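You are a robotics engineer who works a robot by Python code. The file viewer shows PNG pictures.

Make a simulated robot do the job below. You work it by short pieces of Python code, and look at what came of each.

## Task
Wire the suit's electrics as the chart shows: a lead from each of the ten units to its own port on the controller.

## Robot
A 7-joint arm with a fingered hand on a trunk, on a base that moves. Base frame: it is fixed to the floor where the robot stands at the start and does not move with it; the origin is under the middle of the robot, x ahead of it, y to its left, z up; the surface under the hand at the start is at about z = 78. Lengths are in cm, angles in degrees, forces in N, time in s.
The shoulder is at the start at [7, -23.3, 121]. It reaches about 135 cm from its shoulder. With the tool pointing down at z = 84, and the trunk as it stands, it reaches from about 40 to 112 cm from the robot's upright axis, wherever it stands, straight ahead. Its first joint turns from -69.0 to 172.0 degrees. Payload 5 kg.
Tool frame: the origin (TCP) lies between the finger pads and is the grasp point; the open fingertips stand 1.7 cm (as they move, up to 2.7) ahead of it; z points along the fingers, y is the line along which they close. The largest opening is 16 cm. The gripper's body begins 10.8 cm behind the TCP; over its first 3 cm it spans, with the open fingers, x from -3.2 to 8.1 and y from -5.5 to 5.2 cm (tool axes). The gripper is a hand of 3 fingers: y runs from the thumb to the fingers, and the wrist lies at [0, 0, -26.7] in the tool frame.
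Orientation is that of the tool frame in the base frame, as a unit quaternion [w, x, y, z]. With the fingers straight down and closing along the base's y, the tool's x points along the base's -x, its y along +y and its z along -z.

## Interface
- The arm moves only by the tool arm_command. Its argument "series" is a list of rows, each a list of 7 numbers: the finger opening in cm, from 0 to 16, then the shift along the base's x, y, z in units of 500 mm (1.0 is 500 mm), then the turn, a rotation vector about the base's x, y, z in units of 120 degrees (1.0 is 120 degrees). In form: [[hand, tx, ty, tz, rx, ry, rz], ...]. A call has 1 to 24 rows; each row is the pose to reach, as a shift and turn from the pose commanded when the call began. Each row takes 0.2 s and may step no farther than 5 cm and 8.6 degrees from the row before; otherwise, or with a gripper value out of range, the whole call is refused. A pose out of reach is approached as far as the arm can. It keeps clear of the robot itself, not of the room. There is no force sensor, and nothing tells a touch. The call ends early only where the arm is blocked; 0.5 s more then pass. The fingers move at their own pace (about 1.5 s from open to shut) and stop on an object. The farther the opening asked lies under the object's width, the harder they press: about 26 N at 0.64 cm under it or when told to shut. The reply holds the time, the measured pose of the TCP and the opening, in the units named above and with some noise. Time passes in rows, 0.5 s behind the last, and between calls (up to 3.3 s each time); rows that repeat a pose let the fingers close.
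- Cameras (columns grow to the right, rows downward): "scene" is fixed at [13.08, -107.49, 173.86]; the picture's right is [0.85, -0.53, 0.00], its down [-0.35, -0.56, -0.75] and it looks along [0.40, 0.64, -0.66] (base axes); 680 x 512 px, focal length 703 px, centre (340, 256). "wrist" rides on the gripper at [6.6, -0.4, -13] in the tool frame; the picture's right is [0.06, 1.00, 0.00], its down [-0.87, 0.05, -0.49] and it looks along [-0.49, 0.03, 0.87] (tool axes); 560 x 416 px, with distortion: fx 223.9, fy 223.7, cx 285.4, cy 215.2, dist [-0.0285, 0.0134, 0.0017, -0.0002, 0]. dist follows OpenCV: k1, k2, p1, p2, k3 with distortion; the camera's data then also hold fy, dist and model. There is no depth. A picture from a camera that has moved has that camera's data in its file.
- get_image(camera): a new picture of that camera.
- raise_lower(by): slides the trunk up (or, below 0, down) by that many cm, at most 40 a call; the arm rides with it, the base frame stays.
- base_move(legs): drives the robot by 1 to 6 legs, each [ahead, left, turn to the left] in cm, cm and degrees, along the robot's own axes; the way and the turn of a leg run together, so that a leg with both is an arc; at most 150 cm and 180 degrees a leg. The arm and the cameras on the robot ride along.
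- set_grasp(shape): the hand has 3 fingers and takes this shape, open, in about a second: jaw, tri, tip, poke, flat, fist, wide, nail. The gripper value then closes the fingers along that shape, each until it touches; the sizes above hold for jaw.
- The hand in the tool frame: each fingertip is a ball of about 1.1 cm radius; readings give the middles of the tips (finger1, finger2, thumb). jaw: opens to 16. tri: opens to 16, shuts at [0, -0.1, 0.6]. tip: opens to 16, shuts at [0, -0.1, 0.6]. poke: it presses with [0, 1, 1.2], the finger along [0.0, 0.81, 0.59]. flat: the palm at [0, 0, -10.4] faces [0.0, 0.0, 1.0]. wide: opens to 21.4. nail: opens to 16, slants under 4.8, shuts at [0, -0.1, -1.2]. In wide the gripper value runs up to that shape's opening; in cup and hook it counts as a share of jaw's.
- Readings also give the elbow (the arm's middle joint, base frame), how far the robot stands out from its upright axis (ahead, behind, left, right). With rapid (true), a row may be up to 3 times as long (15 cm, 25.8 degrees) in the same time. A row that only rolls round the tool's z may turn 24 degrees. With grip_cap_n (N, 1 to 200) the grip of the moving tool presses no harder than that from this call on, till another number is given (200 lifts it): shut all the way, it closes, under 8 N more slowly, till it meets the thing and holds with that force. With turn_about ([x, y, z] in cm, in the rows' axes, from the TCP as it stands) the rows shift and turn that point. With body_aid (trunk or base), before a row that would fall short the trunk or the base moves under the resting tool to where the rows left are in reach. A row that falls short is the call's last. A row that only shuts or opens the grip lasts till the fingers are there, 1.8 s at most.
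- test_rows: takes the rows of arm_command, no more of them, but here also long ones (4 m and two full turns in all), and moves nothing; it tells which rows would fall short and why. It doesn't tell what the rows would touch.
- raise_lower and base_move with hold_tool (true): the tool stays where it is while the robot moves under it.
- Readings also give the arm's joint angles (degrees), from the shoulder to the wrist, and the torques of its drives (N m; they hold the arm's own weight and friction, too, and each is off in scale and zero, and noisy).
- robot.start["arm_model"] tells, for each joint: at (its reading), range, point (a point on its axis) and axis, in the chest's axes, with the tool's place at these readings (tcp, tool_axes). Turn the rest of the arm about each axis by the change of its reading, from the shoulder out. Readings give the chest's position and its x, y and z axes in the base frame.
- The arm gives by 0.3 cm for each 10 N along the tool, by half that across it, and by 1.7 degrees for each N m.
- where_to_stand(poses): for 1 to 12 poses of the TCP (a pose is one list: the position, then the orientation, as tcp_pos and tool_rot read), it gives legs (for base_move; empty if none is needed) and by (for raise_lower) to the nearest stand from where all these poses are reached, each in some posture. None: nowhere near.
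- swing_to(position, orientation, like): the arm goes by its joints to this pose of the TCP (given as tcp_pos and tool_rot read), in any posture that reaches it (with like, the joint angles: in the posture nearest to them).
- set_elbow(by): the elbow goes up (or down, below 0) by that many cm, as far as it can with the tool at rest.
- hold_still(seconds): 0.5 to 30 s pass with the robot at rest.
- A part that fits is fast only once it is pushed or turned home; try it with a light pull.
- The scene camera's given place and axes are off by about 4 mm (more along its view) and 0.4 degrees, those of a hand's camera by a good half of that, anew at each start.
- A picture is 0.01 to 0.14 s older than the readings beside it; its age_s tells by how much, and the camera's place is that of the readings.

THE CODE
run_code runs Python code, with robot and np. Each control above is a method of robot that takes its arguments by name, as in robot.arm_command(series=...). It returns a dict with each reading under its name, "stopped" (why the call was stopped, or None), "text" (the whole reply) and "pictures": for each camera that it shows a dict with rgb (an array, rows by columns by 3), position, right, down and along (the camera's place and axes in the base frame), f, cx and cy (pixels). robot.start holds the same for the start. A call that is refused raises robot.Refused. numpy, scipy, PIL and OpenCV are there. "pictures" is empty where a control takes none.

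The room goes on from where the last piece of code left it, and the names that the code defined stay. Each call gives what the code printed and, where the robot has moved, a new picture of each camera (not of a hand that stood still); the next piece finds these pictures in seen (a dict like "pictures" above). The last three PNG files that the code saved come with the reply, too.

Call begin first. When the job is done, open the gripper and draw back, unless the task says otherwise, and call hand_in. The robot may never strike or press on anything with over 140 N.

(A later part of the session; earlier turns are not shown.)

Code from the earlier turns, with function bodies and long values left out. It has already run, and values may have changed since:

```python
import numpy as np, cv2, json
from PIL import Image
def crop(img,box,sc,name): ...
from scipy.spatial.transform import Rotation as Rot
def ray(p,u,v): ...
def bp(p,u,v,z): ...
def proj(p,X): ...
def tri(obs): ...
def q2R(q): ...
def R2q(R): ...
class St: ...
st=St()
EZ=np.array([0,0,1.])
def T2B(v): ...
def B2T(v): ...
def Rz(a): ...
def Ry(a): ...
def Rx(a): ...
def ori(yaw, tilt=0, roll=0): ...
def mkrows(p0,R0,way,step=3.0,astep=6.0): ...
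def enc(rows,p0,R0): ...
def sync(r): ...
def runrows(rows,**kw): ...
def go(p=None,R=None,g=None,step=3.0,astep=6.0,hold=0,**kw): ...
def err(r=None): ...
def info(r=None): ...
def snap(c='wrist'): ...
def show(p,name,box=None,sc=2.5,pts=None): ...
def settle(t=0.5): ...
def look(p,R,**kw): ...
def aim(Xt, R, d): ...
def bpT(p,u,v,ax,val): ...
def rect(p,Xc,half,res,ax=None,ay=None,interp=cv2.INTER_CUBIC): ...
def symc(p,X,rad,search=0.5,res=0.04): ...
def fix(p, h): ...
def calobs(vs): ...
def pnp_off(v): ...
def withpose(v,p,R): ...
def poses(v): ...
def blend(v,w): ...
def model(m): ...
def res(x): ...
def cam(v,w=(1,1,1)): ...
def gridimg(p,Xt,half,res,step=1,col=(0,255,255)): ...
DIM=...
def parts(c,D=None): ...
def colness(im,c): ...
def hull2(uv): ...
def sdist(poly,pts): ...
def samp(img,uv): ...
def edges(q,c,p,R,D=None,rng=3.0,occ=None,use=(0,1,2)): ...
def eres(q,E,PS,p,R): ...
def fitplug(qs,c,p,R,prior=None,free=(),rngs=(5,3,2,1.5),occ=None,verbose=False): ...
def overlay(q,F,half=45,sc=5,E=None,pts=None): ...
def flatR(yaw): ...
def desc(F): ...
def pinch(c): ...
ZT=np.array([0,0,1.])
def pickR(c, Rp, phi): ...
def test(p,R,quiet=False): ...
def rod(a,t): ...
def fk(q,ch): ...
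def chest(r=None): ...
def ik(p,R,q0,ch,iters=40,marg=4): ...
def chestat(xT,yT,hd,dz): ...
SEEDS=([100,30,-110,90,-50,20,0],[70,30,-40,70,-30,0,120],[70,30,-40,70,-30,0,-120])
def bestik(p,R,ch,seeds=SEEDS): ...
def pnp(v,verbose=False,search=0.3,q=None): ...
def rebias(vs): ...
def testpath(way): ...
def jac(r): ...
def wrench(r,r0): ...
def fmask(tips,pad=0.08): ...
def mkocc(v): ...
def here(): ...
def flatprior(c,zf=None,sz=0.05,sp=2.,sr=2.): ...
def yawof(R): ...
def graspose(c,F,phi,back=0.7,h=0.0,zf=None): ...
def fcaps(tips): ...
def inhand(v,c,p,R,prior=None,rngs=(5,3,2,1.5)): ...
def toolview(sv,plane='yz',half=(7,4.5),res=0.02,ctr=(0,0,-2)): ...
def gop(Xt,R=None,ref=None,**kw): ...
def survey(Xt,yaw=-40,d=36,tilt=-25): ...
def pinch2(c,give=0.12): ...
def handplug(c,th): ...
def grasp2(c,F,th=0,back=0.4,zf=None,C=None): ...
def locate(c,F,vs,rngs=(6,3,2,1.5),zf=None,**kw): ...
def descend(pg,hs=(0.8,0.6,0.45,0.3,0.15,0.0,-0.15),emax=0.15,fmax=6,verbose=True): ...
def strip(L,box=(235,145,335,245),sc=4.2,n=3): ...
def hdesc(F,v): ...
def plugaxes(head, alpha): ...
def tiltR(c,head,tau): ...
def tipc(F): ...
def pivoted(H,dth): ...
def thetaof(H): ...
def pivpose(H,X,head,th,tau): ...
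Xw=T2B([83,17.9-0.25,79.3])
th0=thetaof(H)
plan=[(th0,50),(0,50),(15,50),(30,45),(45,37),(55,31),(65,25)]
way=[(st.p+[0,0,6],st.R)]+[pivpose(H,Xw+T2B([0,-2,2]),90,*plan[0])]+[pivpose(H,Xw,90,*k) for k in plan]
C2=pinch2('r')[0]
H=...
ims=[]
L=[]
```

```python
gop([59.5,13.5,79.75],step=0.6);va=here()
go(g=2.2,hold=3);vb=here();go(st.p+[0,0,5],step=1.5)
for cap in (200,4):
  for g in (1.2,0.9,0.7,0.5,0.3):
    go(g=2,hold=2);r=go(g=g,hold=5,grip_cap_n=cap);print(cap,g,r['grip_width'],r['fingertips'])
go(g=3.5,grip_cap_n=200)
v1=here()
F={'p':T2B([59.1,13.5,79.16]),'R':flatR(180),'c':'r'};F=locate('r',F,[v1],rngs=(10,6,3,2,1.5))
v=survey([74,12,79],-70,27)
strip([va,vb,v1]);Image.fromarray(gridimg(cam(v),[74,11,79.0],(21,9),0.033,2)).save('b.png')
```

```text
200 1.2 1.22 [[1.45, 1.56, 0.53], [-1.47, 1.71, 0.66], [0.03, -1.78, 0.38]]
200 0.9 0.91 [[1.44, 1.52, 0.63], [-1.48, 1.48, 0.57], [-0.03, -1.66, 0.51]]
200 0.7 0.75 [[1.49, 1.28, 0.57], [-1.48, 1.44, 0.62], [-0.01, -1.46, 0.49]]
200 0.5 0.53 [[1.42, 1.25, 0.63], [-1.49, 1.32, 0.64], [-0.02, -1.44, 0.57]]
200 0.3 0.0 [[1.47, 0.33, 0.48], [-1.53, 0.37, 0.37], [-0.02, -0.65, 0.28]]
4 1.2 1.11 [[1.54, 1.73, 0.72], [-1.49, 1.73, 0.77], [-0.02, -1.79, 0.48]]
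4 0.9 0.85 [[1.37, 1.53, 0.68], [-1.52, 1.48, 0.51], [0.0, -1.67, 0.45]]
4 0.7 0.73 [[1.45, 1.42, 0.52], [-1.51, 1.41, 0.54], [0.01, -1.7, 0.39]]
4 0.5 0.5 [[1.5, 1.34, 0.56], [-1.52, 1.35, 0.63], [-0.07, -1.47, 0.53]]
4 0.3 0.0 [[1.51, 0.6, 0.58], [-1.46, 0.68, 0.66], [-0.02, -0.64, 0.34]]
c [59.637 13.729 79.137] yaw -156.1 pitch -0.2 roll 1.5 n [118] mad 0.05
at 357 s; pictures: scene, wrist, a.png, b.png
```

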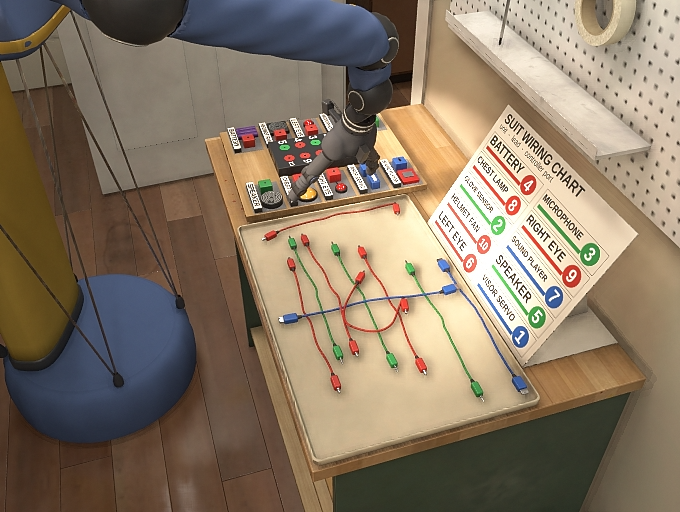

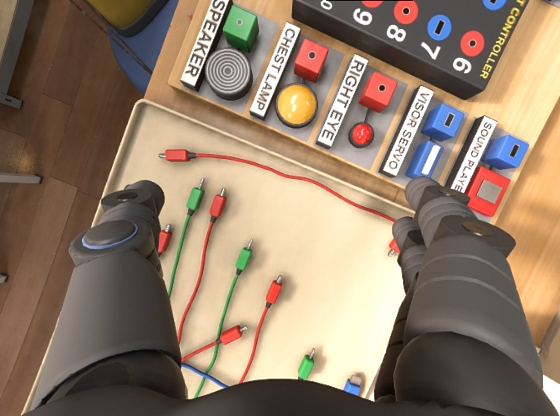

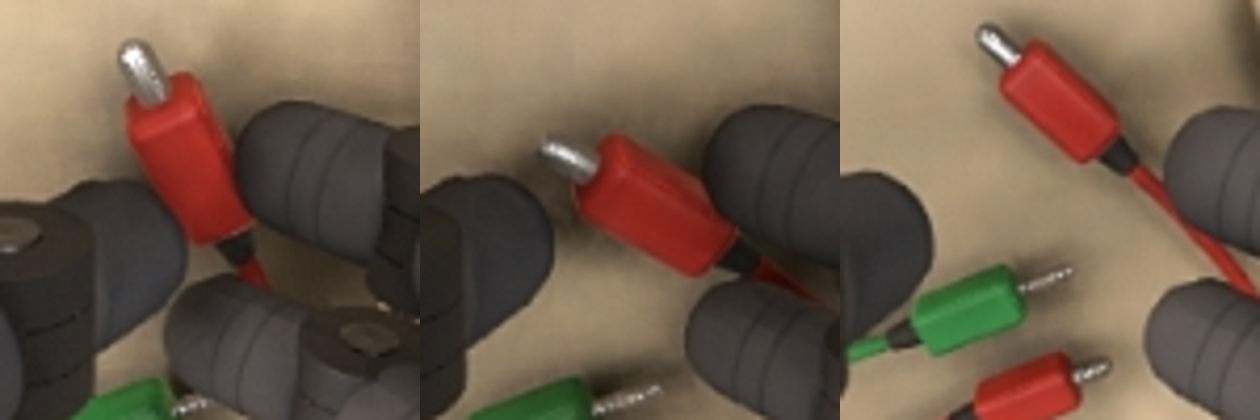

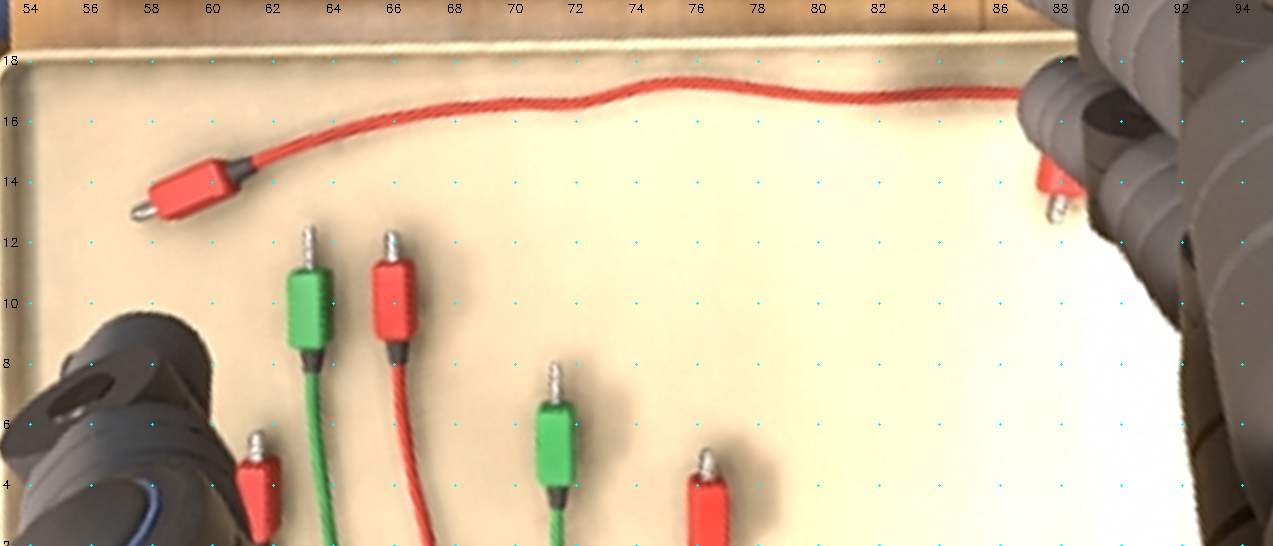

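```python
pg,Rg=grasp2('r',F,back=0.45)
go(pg+[0,0,8],Rg,g=3.5);go(pg+[0,0,3],Rg);v1=here();info();F=locate('r',F,[v1],rngs=(4,3,2,1.5))
pg,Rg=grasp2('r',F,back=0.45)
go(pg+[0,0,2],Rg,g=2.0,hold=2);descend(pg,hs=(0.5,0.25,0.1,0.0));vb=here()
r=go(g=0.6,hold=4,grip_cap_n=5);print(r['grip_width'],r['fingertips'],err()[0]);L=[vb,here()]
r=go(st.p+[0,0,2],step=0.6);L.append(here())
pt,Rt=blend(vb,(0,1,1));H=dict(F,p=Rt.T@(F['p']-pt),R=Rt.T@F['R'])
ims=[]
for v in L:
    H=inhand(v,'r',H['p'],H['R'],rngs=(6,4,3,2,1.5));print(v['read']['grip_width'],hdesc(H,v));ims.append(overlay(H['q'],H,45,5))
Image.fromarray(np.hstack(ims)).save('a.png')
```

```text
t 361.5 T [60.831 13.711 83.26 ] err [-0.037 -0.246  0.1  ] [-0.208  0.149 -0.298] w 3.43 J [87.4, 43.0, -123.9, 112.8, -57.5, -15.3, 49.8] elb [34.18, -24.86, 142.8]
c [59.579 13.69  79.118] yaw -156.2 pitch -0.5 roll 3.8 n [123] mad 0.09
  h 0.5 ez 0.03 Fz -1.1 [[1.53, 2.06, 0.74], [-1.57, 1.97, 0.69], [-0.05, -2.22, 0.54]]
  h 0.25 ez 0.01 Fz 3.2 [[1.53, 2.06, 0.74], [-1.57, 1.97, 0.69], [-0.05, -2.22, 0.54]]
  h 0.1 ez 0.05 Fz 3.3 [[1.53, 2.06, 0.74], [-1.57, 1.97, 0.69], [-0.05, -2.22, 0.54]]
  h 0.0 ez 0.12 Fz 4.1 [[1.56, 2.08, 0.65], [-1.51, 2.08, 0.61], [-0.05, -2.22, 0.54]]
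0.93 [[1.52, 1.4, 0.53], [-1.42, 1.38, 0.61], [-0.02, -1.41, 0.41]] [-0.041 -0.111  0.15 ]
2.05 theta -0.2 skew 1.5 roll -1.1 | A [-2.26  0.59 -0.39] T [ 2.31  0.79 -0.03] B [-0.97  0.67 -3.17] | n [136] mad 0.11
0.92 theta -1.3 skew 13.3 roll 3.4 | A [-1.51  0.82  0.02] T [ 1.58  0.76 -0.84] B [-0.82  0.76 -2.84] | n [85] mad 0.02
0.88 theta -3.3 skew 12.7 roll 3.1 | A [-1.51  0.83  0.04] T [ 1.59  0.79 -0.78] B [-0.79  0.87 -2.81] | n [94] mad 0.03
at 370 s; pictures: scene, wrist, a.png
```

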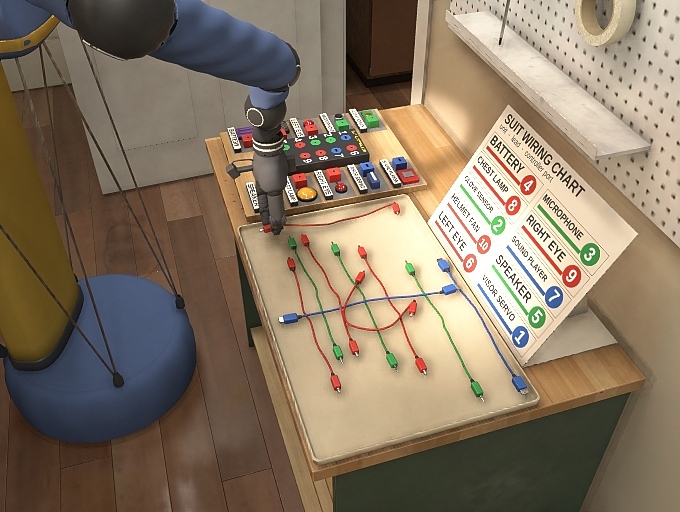

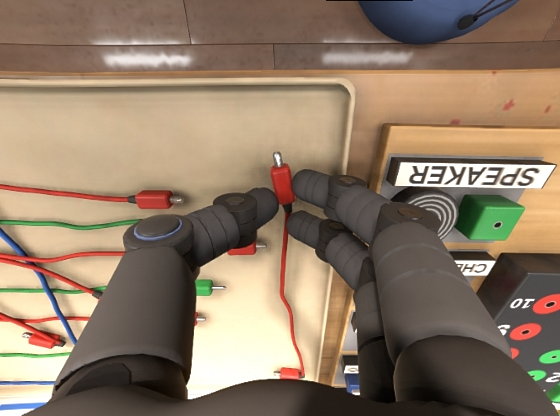

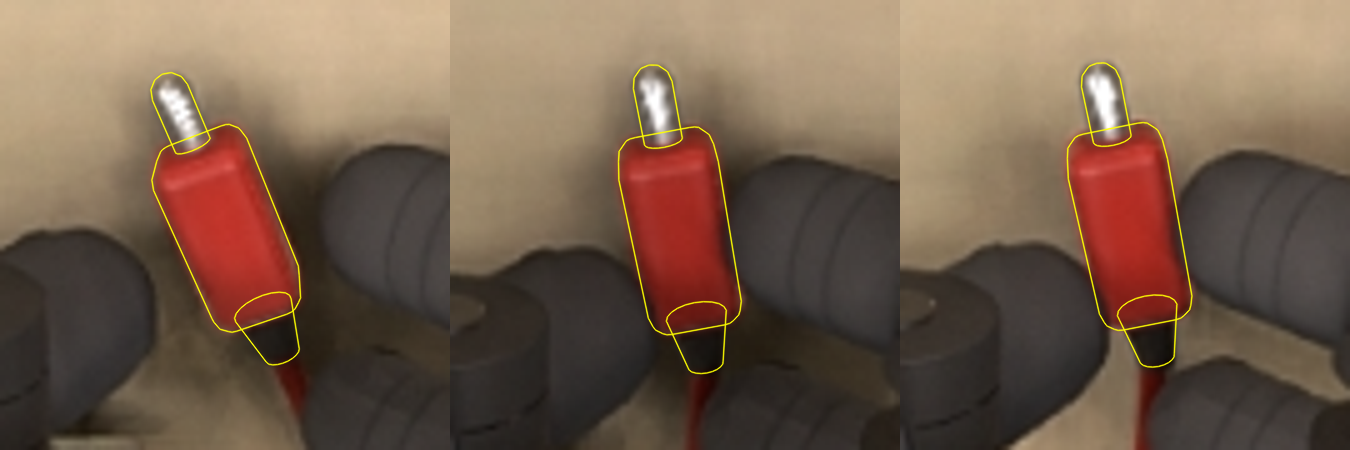

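```python
Image.fromarray(gridimg(cam(L[-1]),[55,13,79.7],(3,4),0.02)).save('b.png')
Xw=T2B([53.95,12.5,79.35]);th0=thetaof(H);print(th0,tipc(H))
plan=[(th0,45),(10,45),(25,42),(40,36),(55,28),(70,20),(85,8)]
way=[(st.p+[0,0,2],st.R)]+[pivpose(H,Xw+T2B([1.5,0,1.5]),180,*plan[0])]+[pivpose(H,Xw,180,*k) for k in plan]
if testpath(way):
    go(*way[0]);go(*way[1]);go(*pivpose(H,Xw+T2B([0.8,0,0]),180,*plan[0]),step=0.6);L=[here()];info()
    H=inhand(L[-1],'r',H['p'],H['R']);print(hdesc(H,L[-1]));H0=H
    ims=[overlay(H['q'],H,45,4.5)]
    for k in plan[:4]:
        go(*pivpose(H0,Xw,180,*k),step=0.3,astep=2);v=here();L.append(v)
        G=pivoted(H,max(0,k[0]-thetaof(H))*0.7);H=inhand(v,'r',G['p'],G['R'],rngs=(6,4,3,2,1.5));print(k,v['read']['grip_width'],hdesc(H,v),err()[0]);ims.append(overlay(H['q'],H,45,4.5))
    ims.append(ims[0]*0);Image.fromarray(np.vstack([np.hstack(ims[:3]),np.hstack(ims[3:6])])).save('a.png')
```

```text
-3.335843058131228 [ 3.125 -0.603  1.142]
t 378.1 T [56.111 11.723 82.19 ] err [ 0.022  0.076 -0.136] [0.089 0.201 0.102] w 0.7 J [59.9, 67.6, -122.6, 125.2, 21.9, -41.9, 6.3] elb [7.17, -23.71, 132.52]
theta -7.4 skew 10.5 roll 7.0 | A [-1.49  0.97 -0.  ] T [ 1.63  0.72 -0.69] B [-0.36  1.14 -2.84] | n [93] mad 0.05
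(np.float64(-3.335843058131228), 45) 0.56 theta -13.5 skew 24.3 roll 47.2 | A [-5.28 -1.59 -3.24] T [-3.48 -3.83 -4.52] B [-4.71 -1.34 -6.08] | n [15] mad 0.00 [-0.034 -0.052 -0.038]
(10, 45) 0.56 theta -83.6 skew 13.0 roll -2.0 | A [-1.86  1.84 -2.57] T [ 1.22  1.99 -3.16] B [-0.76  4.48 -3.15] | n [43] mad 0.06 [ 0.049 -0.022  0.045]
(25, 42) 0.56 theta -3.3 skew 30.6 roll 0.1 | A [-2.27  1.65 -2.15] T [ 0.43  1.77 -3.76] B [-2.48  1.79 -5.05] | n [3] mad 0.18 [ 0.05  -0.044  0.076]
(40, 36) 0.56 theta 26.5 skew 28.5 roll -0.1 | A [-2.27  1.64 -2.19] T [ 0.45  1.74 -3.75] B [-2.25  0.47 -4.85] | n [12] mad 0.00 [-0.008 -0.063  0.075]
at 384 s; pictures: scene, wrist, b.png, a.png
```

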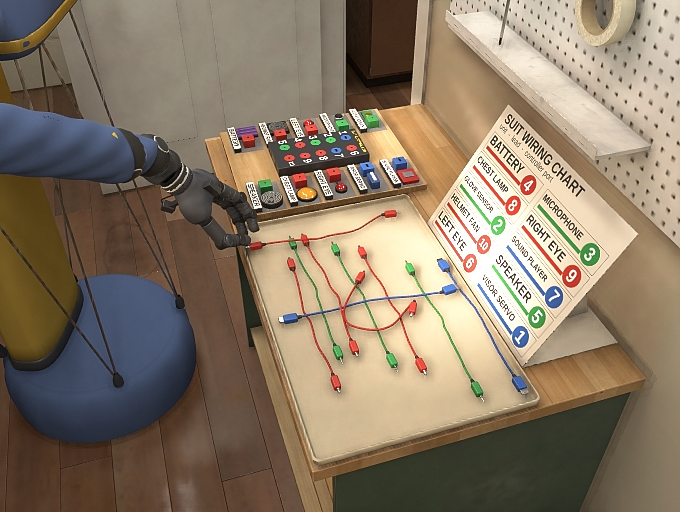

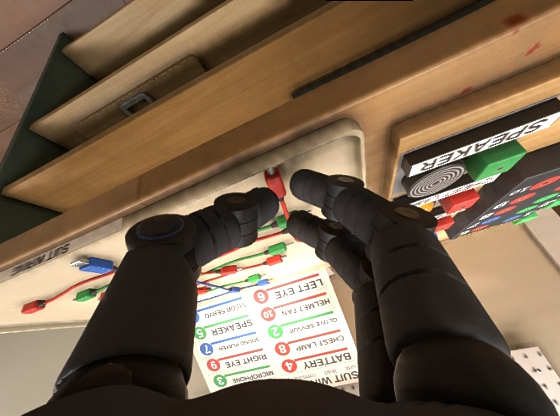

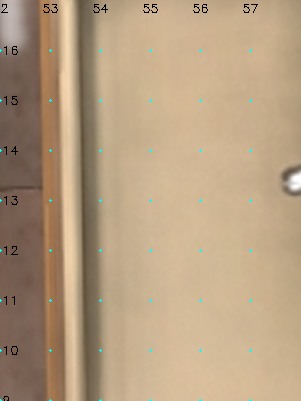

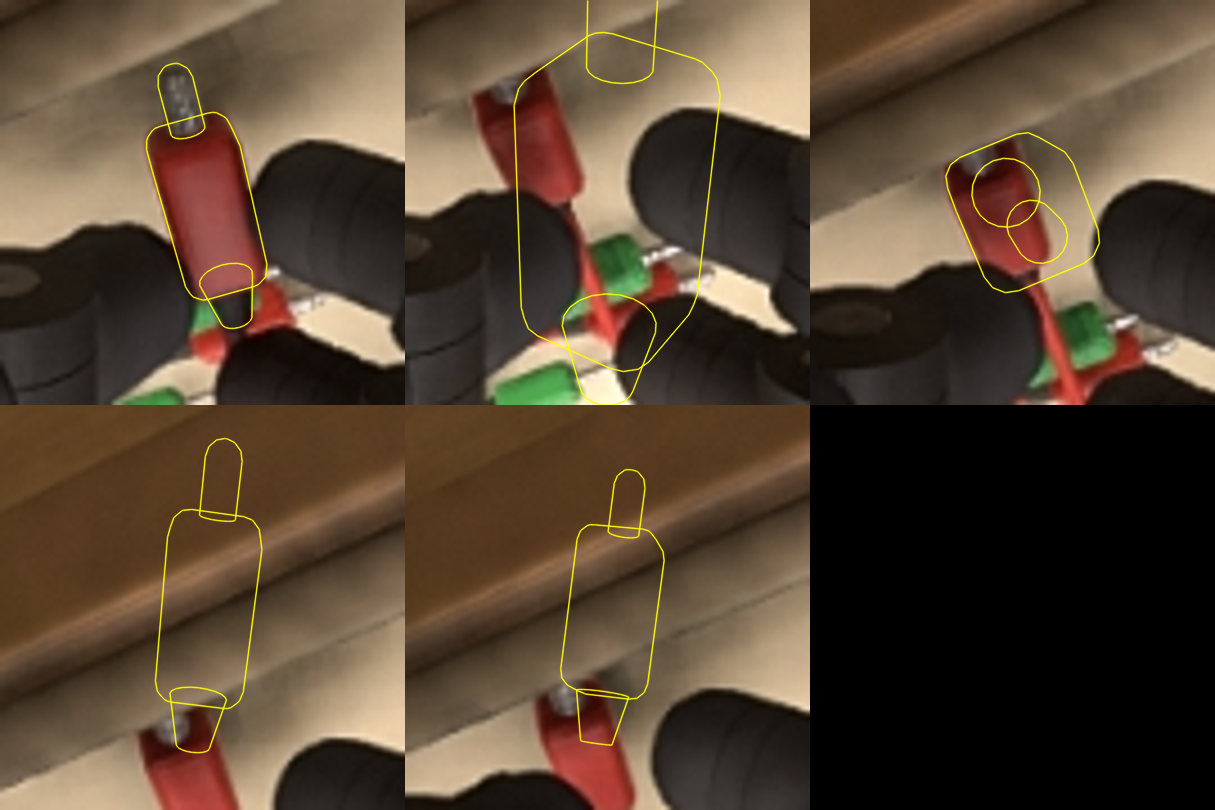

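```python
go(st.p+[0,0,8],step=2);go(T2B([59,12,88]),tiltR('r',180,0),g=3.5)
robot.set_grasp(shape='nail');st.g=16;go(g=4,hold=2,grip_cap_n=200)
v1=here();F={'p':T2B([56.3,12.2,79.16]),'R':flatR(180),'c':'r'};F=locate('r',F,[v1],rngs=(12,8,5,3,2,1.5))
Image.fromarray(overlay(cam(v1),F,60,5,F['Es'][0])).save('a.png');info()
```

```text
c [55.929 11.132 79.151] yaw 170.0 pitch -1.1 roll 0.4 n [112] mad 0.04
t 391.2 T [59.222 11.956 87.96 ] err [ 0.202 -0.102 -0.04 ] [-0.107  0.041  0.22 ] w 4.0 J [87.0, 49.0, -116.8, 117.1, -64.8, -15.0, 72.7] elb [28.95, -26.29, 142.74]
at 391 s; pictures: scene, wrist, a.png
```

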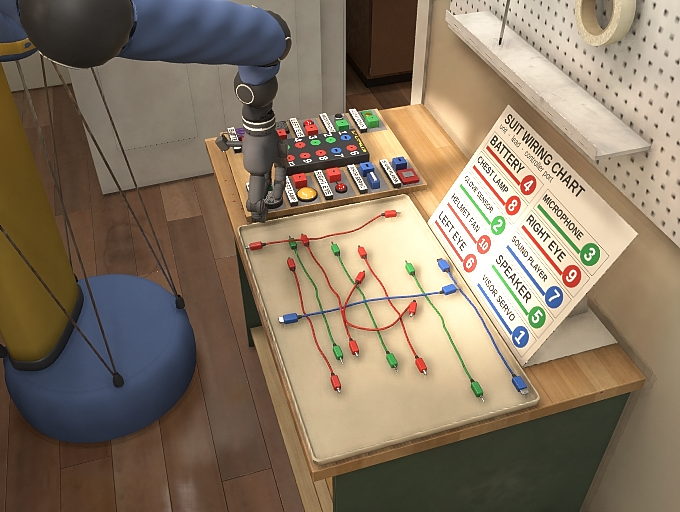

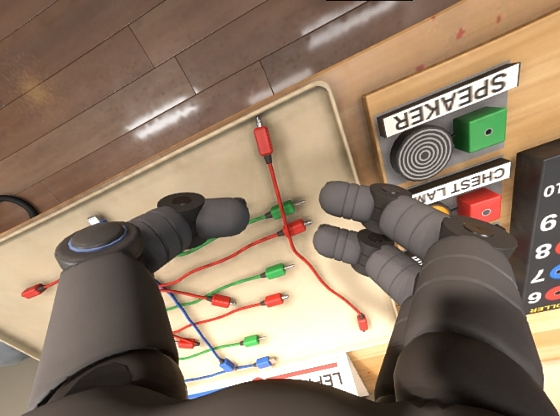

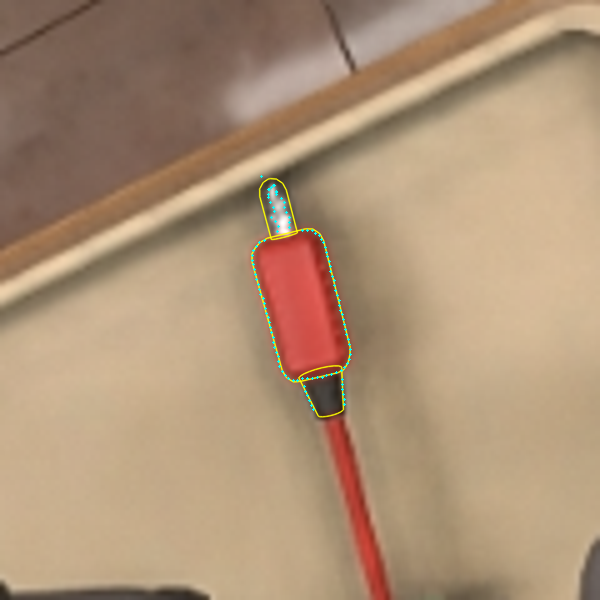

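```python
def fcaps(tips):
    out=[]
    for i,t in enumerate(np.array(tips)):
        sg=-1 if i==2 else 1
        if t[2]<-0.6: j1=t+[0,sg*2.5,-0.7];j2=j1+[0,sg*2.6,-3.7]
        else: j1=t+[0,sg*1.7,-1.9];j2=j1+[0,sg*2.2,-3.8]
        j3=np.array([t[0],sg*4.0,-10]);r=1.15 if i==2 else 1.05
        out+=[(t,j1,r),(j1,j1,r+0.5),(j1,j2,r+0.25),(j2,j3,r+0.5)]
    return out
YO=8
def pinch2(c):
    a=np.radians(YO);return np.array([0.75,-0.05,-0.12]),np.array([np.sin(a),np.cos(a),0]),np.array([np.cos(a),-np.sin(a),0]),0.7
def grasp2(c,F,back=0.7,up=0.15,th=0):
    Rp=flatR(yawof(F['R']));R=Rp@handplug(c,th).T;X=F['p']-back*Rp[:,2]+[0,0,up]
    return X-R@pinch2(c)[0],R
Cp=pinch2('r')[0]
pg,Rg=grasp2('r',F)
go(pg+[0,0,3],Rg,g=2.6,hold=1);v2=here();F=locate('r',F,[v1,v2],rngs=(3,2,1.5))
pg,Rg=grasp2('r',F);go(pg,Rg,step=0.8);vb=here()
r=go(g=0.5,hold=4,grip_cap_n=10);print(r['grip_width'],r['fingertips'],err()[0]);L=[vb,here()]
r=go(st.p+T2B([0.8,0,1.5]),step=0.5);L.append(here())
for i in range(3): settle(5);L.append(here())
pt,Rt=blend(vb,(0,1,1));H=dict(F,p=Rt.T@(F['p']-pt),R=Rt.T@F['R'])
for v in L:
    H=inhand(v,'r',H['p'],H['R'],rngs=(4,3,2,1.5));print(v['read']['grip_width'],v['read']['fingertips'],hdesc(H,v))
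strip(L)
```

```text
c [55.943 11.129 79.134] yaw 170.3 pitch -1.4 roll 0.3 n [112, 132] mad 0.10
0.49 [[1.49, 1.34, -1.09], [-1.56, 1.15, -1.12], [0.03, -1.54, -1.35]] [-0.168  0.085 -0.014]
2.54 [[1.49, 2.49, -1.26], [-1.56, 2.38, -1.16], [0.04, -2.45, -1.32]] theta 11.0 skew -1.0 roll 2.9 | A [-2.52  1.23 -0.44] T [ 2.57  0.89 -1.1 ] B [-1.97  0.53 -3.37] | n [162] mad 0.12
0.41 [[1.49, 1.34, -1.09], [-1.56, 1.15, -1.12], [-0.02, -1.66, -1.34]] theta 8.0 skew -2.1 roll 2.5 | A [-1.51  1.16 -0.25] T [ 1.71  1.12 -1.23] B [-0.81  0.74 -3.19] | n [113] mad 0.07
0.4 [[1.49, 1.34, -1.09], [-1.56, 1.15, -1.12], [0.02, -1.47, -1.34]] theta 13.2 skew 0.5 roll 6.4 | A [-1.4   1.22 -0.35] T [ 1.56  0.89 -1.47] B [-0.89  0.5  -3.28] | n [109] mad 0.04
0.4 [[1.49, 1.34, -1.09], [-1.56, 1.15, -1.12], [0.02, -1.47, -1.34]] theta 13.1 skew 0.4 roll 7.0 | A [-1.39  1.23 -0.35] T [ 1.57  0.87 -1.47] B [-0.88  0.52 -3.28] | n [108] mad 0.05
0.4 [[1.49, 1.34, -1.09], [-1.56, 1.15, -1.12], [0.02, -1.47, -1.34]] theta 13.2 skew 0.4 roll 6.6 | A [-1.4   1.2  -0.36] T [ 1.56  0.86 -1.47] B [-0.89  0.49 -3.28] | n [108] mad 0.04
0.4 [[1.49, 1.34, -1.09], [-1.56, 1.15, -1.12], [0.02, -1.47, -1.34]] theta 11.5 skew 0.4 roll 6.6 | A [-1.39  1.26 -0.32] T [ 1.58  0.95 -1.43] B [-0.86  0.63 -3.26] | n [107] mad 0.04
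at 416 s; pictures: scene, wrist, a.png
```

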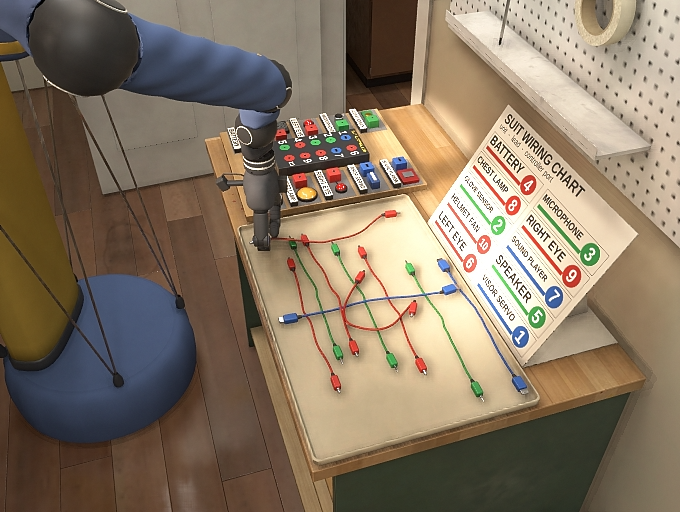

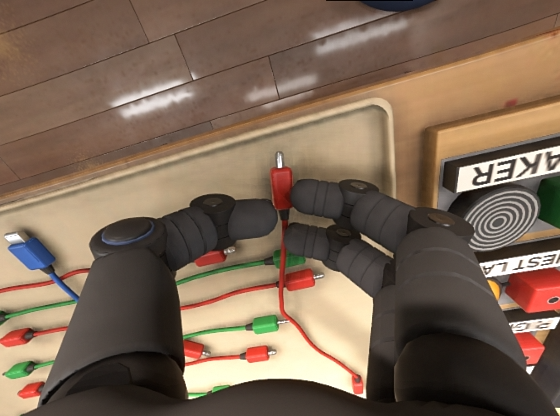

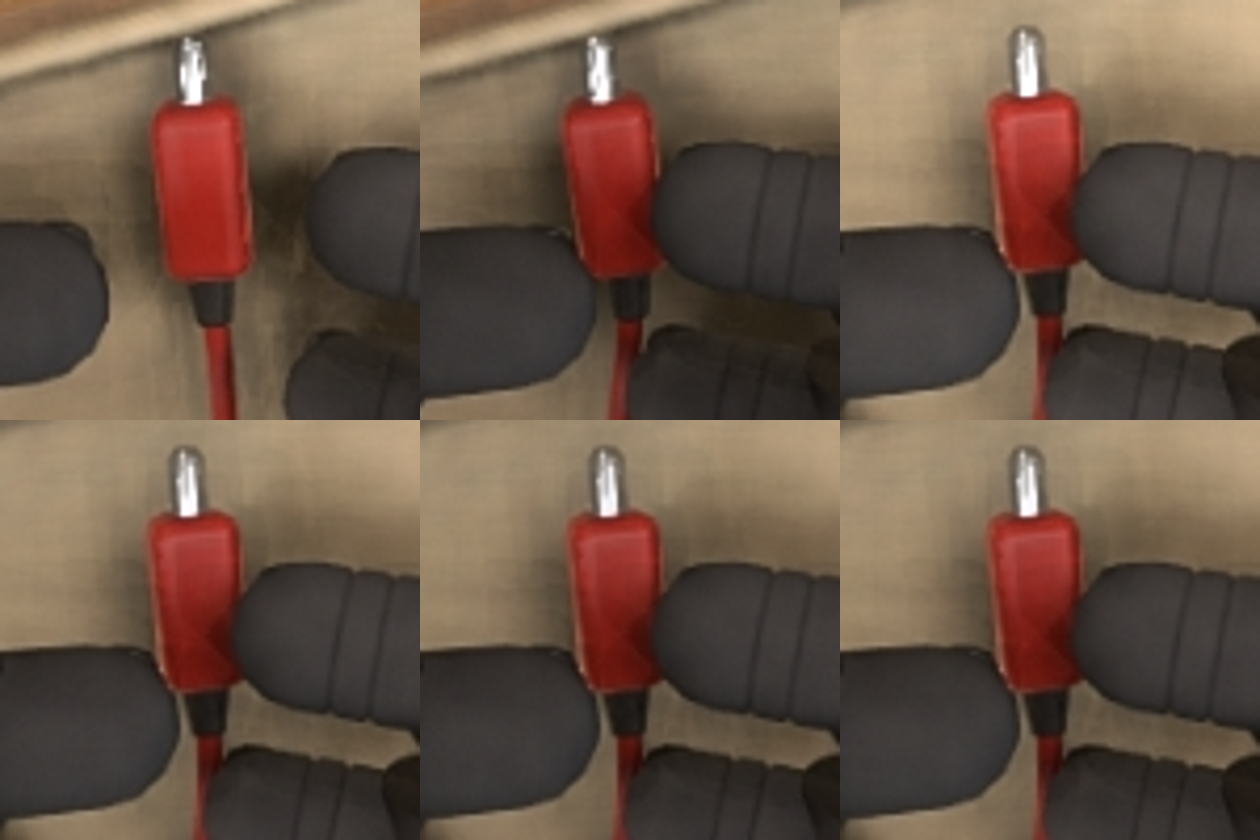

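```python
H0=dict(F,p=Rt.T@(F['p']-pt),R=Rt.T@F['R']);print(thetaof(H0),tipc(H0))
Xw=T2B([53.93,11.0,79.3])
plan=[(0,45),(15,45),(30,42),(45,36),(58,28),(70,20)]
go(st.p+[0,0,1.5]);go(*pivpose(H0,Xw+T2B([1.5,0,1.5]),180,*plan[0]),astep=5);go(*pivpose(H0,Xw+T2B([0.6,0,0]),180,*plan[0]),step=0.5);L=[here()];SS=[snap('scene')]
for k in plan[1:]:
    go(*pivpose(H0,Xw,180,*k),step=0.25,astep=2);v=here();L.append(v);SS.append(snap('scene'));print(k,v['read']['grip_width'],v['read']['fingertips'],err()[0])
strip(L,box=(235,140,335,240))
Image.fromarray(np.vstack([np.hstack([show(x,None,(215,205,285,265),6) for x in SS[i:i+3]]) for i in (0,3)])).save('b.png')
```

```text
1.4864105999394992 [ 3.368 -0.434 -0.014]
(15, 45) 0.52 [[1.46, 1.32, -1.19], [-1.47, 1.34, -1.19], [0.02, -1.41, -1.28]] [-0.002  0.071  0.093]
(30, 42) 0.52 [[1.46, 1.32, -1.19], [-1.47, 1.34, -1.19], [0.02, -1.41, -1.28]] [0.057 0.05  0.008]
(45, 36) 0.52 [[1.46, 1.32, -1.19], [-1.47, 1.34, -1.19], [0.02, -1.41, -1.28]] [-0.021  0.012 -0.075]
(58, 28) 0.52 [[1.46, 1.32, -1.19], [-1.47, 1.34, -1.19], [0.02, -1.41, -1.28]] [-0.019 -0.088  0.01 ]
(70, 20) 0.52 [[1.46, 1.32, -1.19], [-1.47, 1.34, -1.19], [0.02, -1.41, -1.28]] [ 0.062  0.09  -0.021]
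at 429 s; pictures: scene, wrist, a.png, b.png
```

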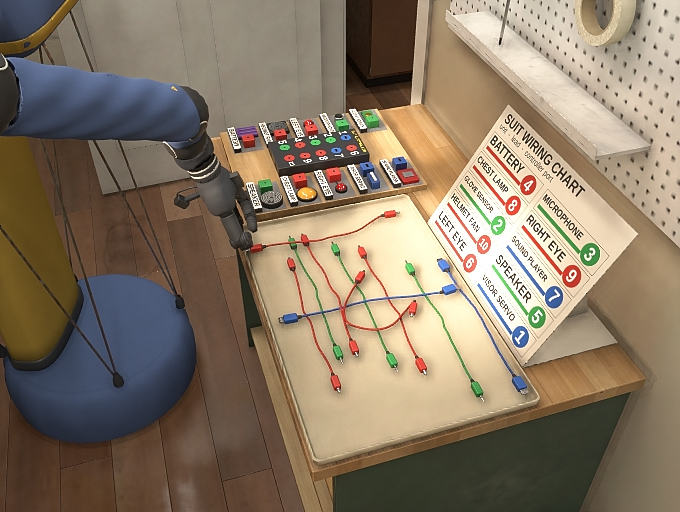

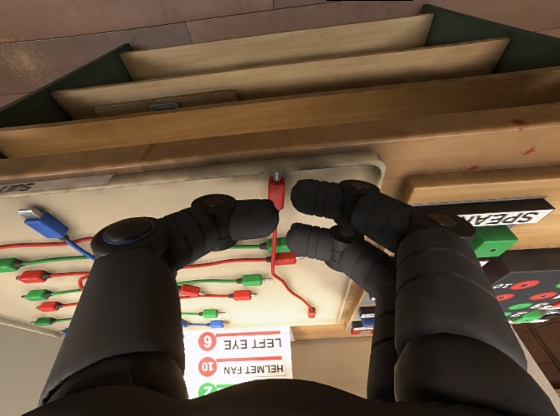

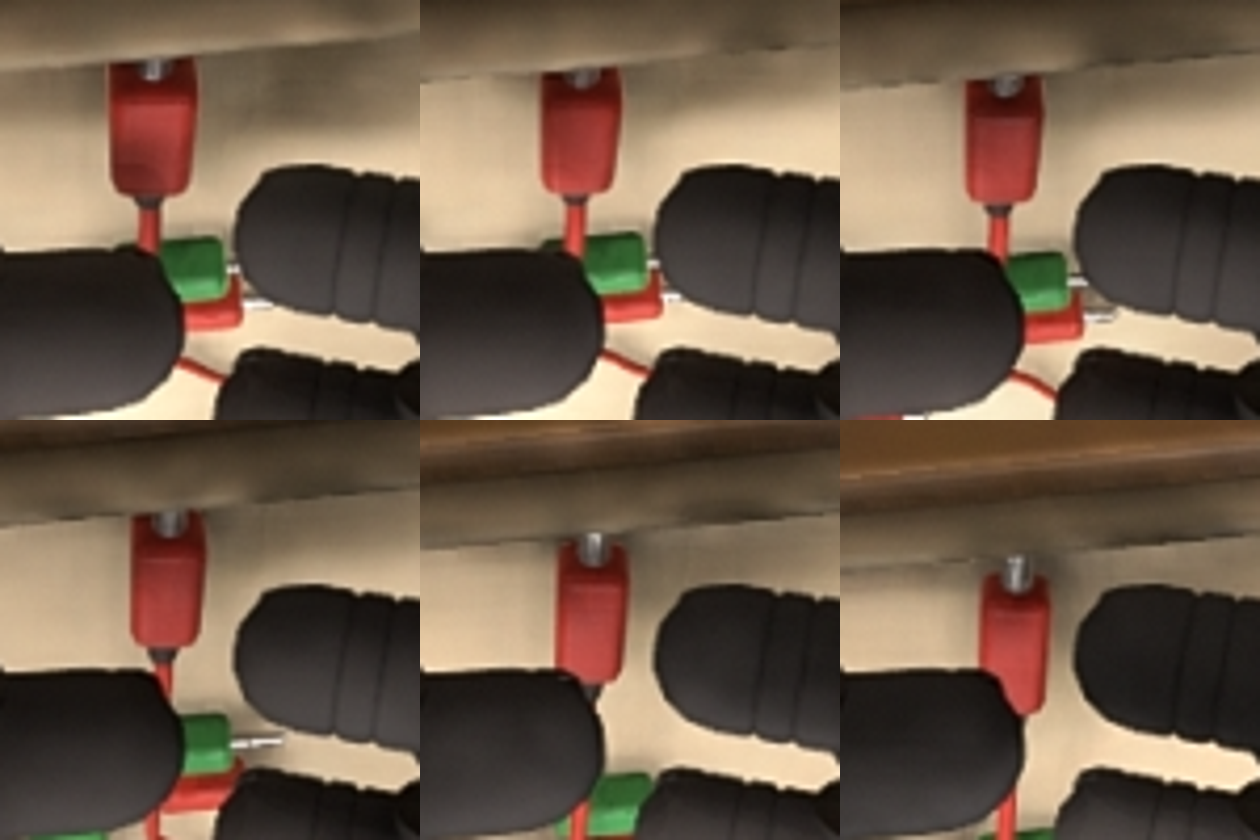

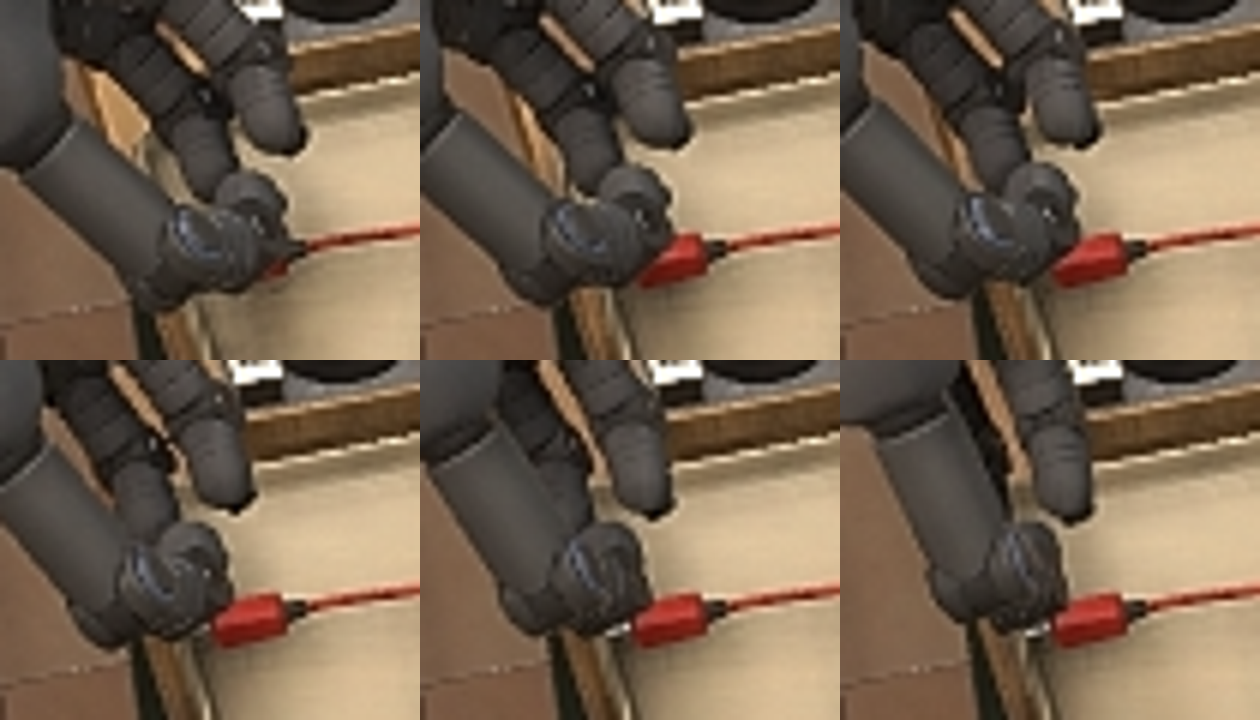

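```python
go(st.p+[0,0,8],step=2,g=4)
go(T2B([84,13,88]),tiltR('r',180,15))
v1=here();info()
Image.fromarray(gridimg(cam(v1),[87,13,79.15],(7,6),0.02)).save('a.png')
```

```text
t 433.5 T [83.986 13.155 87.99 ] err [ 0.028  0.153 -0.01 ] [-0.193 -0.044  0.129] w 3.91 J [83.7, 37.5, -110.3, 95.2, -54.2, -16.6, 43.6] elb [39.47, -22.67, 140.66]
at 434 s; pictures: scene, wrist, a.png
```

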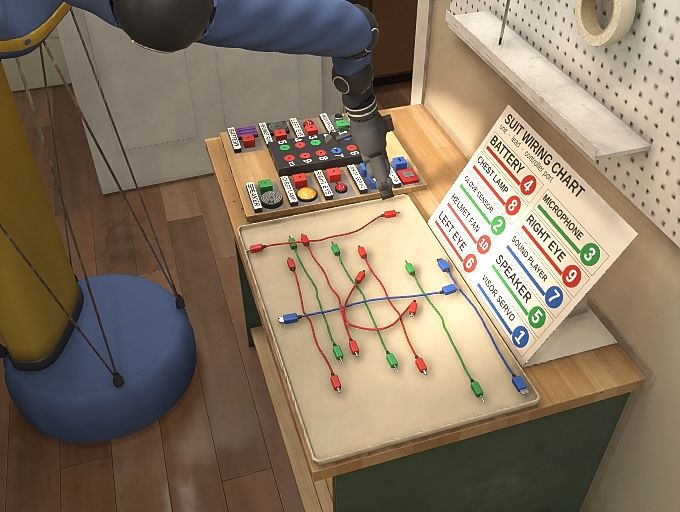

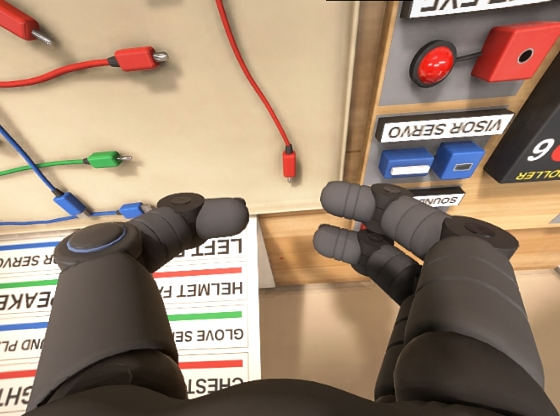

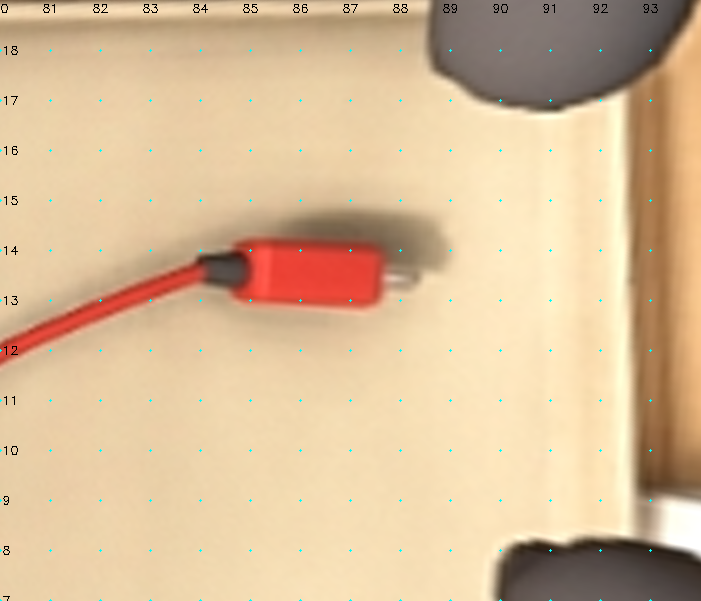

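```python
FL=np.diag([-1.,-1,1])
def grasp3(F,cam_behind=True,up=0.1,dx=0.0):
    Rp=flatR(yawof(F['R']));a=Rp[:,2]*(-1 if cam_behind else 1)
    R=np.c_[a,np.cross(-EZ,a),-EZ];X=F['p']+[0,0,up]
    return X-R@np.array([dx,-0.05,-0.12]),R
F={'p':T2B([86.2,13.5,79.16]),'R':flatR(-2),'c':'r'};F=locate('r',F,[v1],rngs=(5,3,2,1.5))
pg,Rg=grasp3(F,up=0.15)
go(pg+[0,0,3],Rg,g=2.6,hold=1);v2=here();F=locate('r',F,[v1,v2],rngs=(3,2,1.5))
pg,Rg=grasp3(F,up=0.15);go(pg,Rg,step=0.8);vb=here()
r=go(g=0,hold=4,grip_cap_n=10);L=[vb,here()]
r=go(st.p+[0,0,1.5],step=0.5);L.append(here())
go(st.p+T2B([-1,-3,2]),step=1);L.append(here())
go(st.p+T2B([0,0,-3.4]),step=0.8);L.append(here())
go(g=2.6,hold=3);go(st.p+[0,0,3]);L.append(here())
for v in L: print(v['read']['grip_width'],v['read']['fingertips'])
strip(L,box=(230,160,330,260))
```

```text
c [86.056 13.541 79.135] yaw -2.8 pitch -0.4 roll -0.5 n [97] mad 0.14
c [86.117 13.486 79.097] yaw -2.8 pitch 0.3 roll 0.4 n [100, 121] mad 0.20
2.56 [[1.52, 2.23, -1.05], [-1.53, 2.4, -1.22], [0.01, -2.53, -1.31]]
0.48 [[1.47, 1.23, -1.11], [-1.45, 1.16, -1.24], [0.09, -1.57, -1.42]]
0.45 [[1.47, 1.23, -1.11], [-1.45, 1.16, -1.24], [0.09, -1.57, -1.42]]
0.45 [[1.47, 1.23, -1.11], [-1.45, 1.16, -1.24], [0.09, -1.57, -1.42]]
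0.49 [[1.47, 1.23, -1.11], [-1.45, 1.16, -1.24], [0.09, -1.57, -1.42]]
2.44 [[1.5, 2.22, -1.13], [-1.53, 2.28, -1.19], [0.01, -2.45, -1.29]]
at 448 s; pictures: scene, wrist, a.png
```

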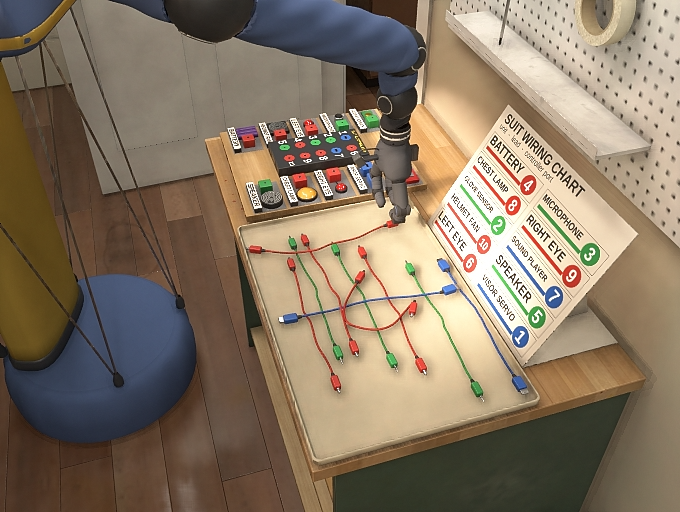

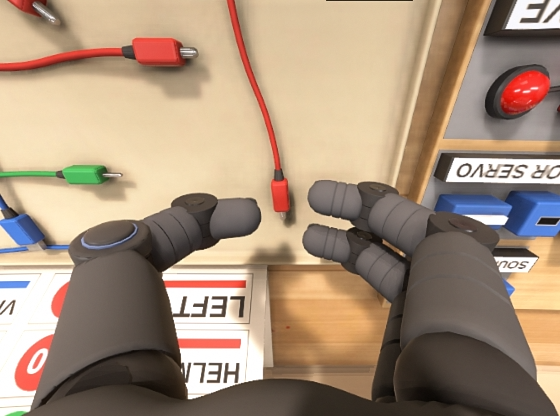

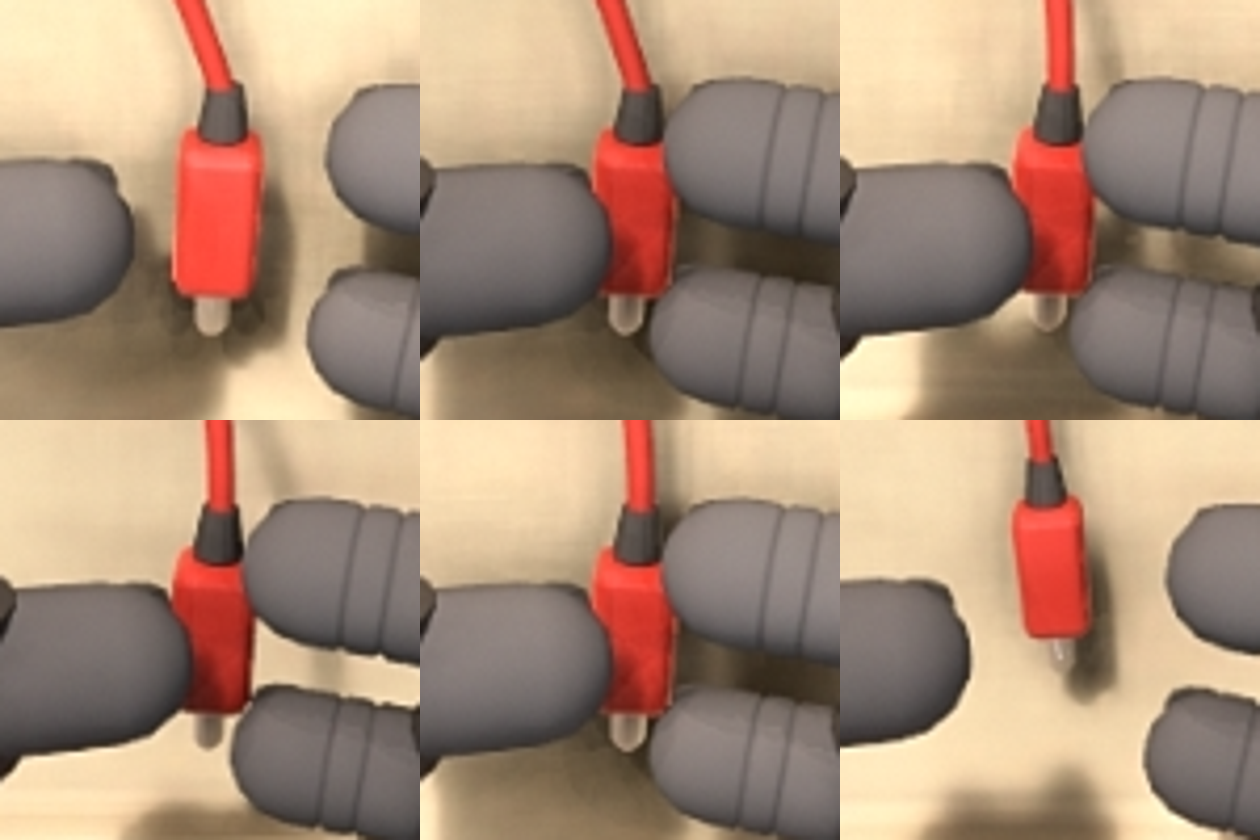

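```python
def grasp4(c,F,phi=30,back=0.7,up=0.2):
    Rp=flatR(yawof(F['R']));R=Rp@FL@handplug(c,180-phi).T;X=F['p']-back*Rp[:,2]+[0,0,up]
    return X-R@pinch2(c)[0],R
F=dict(F,p=F['p']+T2B([-1,-3,0]));F=locate('r',F,[L[-1]])
pg,Rg=grasp4('r',F)
go(pg+[0,0,3],Rg,g=2.4,hold=1);v2=here();F=locate('r',F,[v2],rngs=(3,2,1.5))
pg,Rg=grasp4('r',F);descend(pg,hs=(0.4,0.0));vb=here()
pt,Rt=blend(vb,(1,1,1));H0=dict(F,p=Rt.T@(F['p']-pt),R=Rt.T@F['R']@FL);print(hdesc(H0,vb))
r=go(g=0,hold=4,grip_cap_n=10);L=[vb,here()]
r=go(st.p+[0,0,1.5],step=0.5);L.append(here())
gop(B2T(st.p+st.R@Cp)+[0,0,2],tiltR('r',178,0));L.append(here())
gop(B2T(st.p+st.R@Cp)+[-2,0,4],tiltR('r',178,30));L.append(here())
gop(B2T(st.p+st.R@Cp)+[2,0,-4],tiltR('r',178,0));L.append(here())
H=H0
for v in L:
    H=inhand(v,'r',H['p'],H['R'],rngs=(4,3,2,1.5));print(v['read']['grip_width'],v['read']['fingertips'],hdesc(H,v))
strip(L,box=(230,160,330,260))
```

```text
c [85.504 10.215 79.132] yaw 5.4 pitch -0.3 roll -2.2 n [117] mad 0.10
c [85.493 10.24  79.074] yaw 5.1 pitch 0.4 roll 0.6 n [129] mad 0.21
  h 0.4 ez 0.03 Fz -3.4 [[1.5, 2.22, -1.13], [-1.53, 2.21, -1.22], [-0.03, -2.41, -1.38]]
  h 0.0 ez -0.08 Fz 1.8 [[1.5, 2.22, -1.13], [-1.53, 2.21, -1.22], [-0.03, -2.41, -1.38]]
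theta 150.5 skew -0.4 roll 0.5 | A [-2.29 -0.81 -1.56] T [ 2.5  -1.5  -0.89] B [-1.89 -2.37  1.01] | n [129] mad 0.21
2.44 [[1.5, 2.22, -1.13], [-1.53, 2.21, -1.22], [-0.03, -2.41, -1.38]] theta 152.8 skew 0.6 roll 1.8 | A [-2.35 -1.17 -1.99] T [ 2.43 -1.94 -1.38] B [-1.94 -2.64  0.64] | n [125] mad 0.11
0.15 [[1.56, 1.28, -1.12], [-1.51, 0.66, -1.4], [-0.04, -1.56, -1.26]] theta 153.0 skew 4.0 roll -0.8 | A [-1.58 -1.2  -2.19] T [ 1.52 -1.82 -1.41] B [-0.35 -2.77  0.24] | n [72] mad 0.13
0.13 [[1.56, 1.28, -1.12], [-1.51, 0.66, -1.4], [-0.04, -1.56, -1.26]] theta 152.7 skew 4.5 roll -0.8 | A [-1.6  -1.22 -2.21] T [ 1.52 -1.85 -1.46] B [-0.34 -2.81  0.2 ] | n [74] mad 0.11
0.11 [[1.44, 1.18, -1.07], [-1.56, 0.47, -1.37], [-0.04, -1.56, -1.26]] theta 154.0 skew 5.0 roll 2.6 | A [-1.55 -1.13 -2.01] T [ 1.41 -1.92 -1.38] B [-0.29 -2.72  0.33] | n [72] mad 0.11
0.11 [[1.44, 1.18, -1.07], [-1.56, 0.47, -1.37], [-0.04, -1.56, -1.26]] theta 154.2 skew 5.2 roll 1.7 | A [-1.53 -1.24 -2.11] T [ 1.43 -1.98 -1.49] B [-0.24 -2.8   0.23] | n [65] mad 0.11
0.11 [[1.44, 1.18, -1.07], [-1.56, 0.47, -1.37], [-0.04, -1.56, -1.26]] theta 155.0 skew 4.9 roll 3.1 | A [-1.54 -1.16 -2.01] T [ 1.4  -1.95 -1.36] B [-0.3  -2.71  0.36] | n [65] mad 0.09
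at 465 s; pictures: scene, wrist, a.png
```

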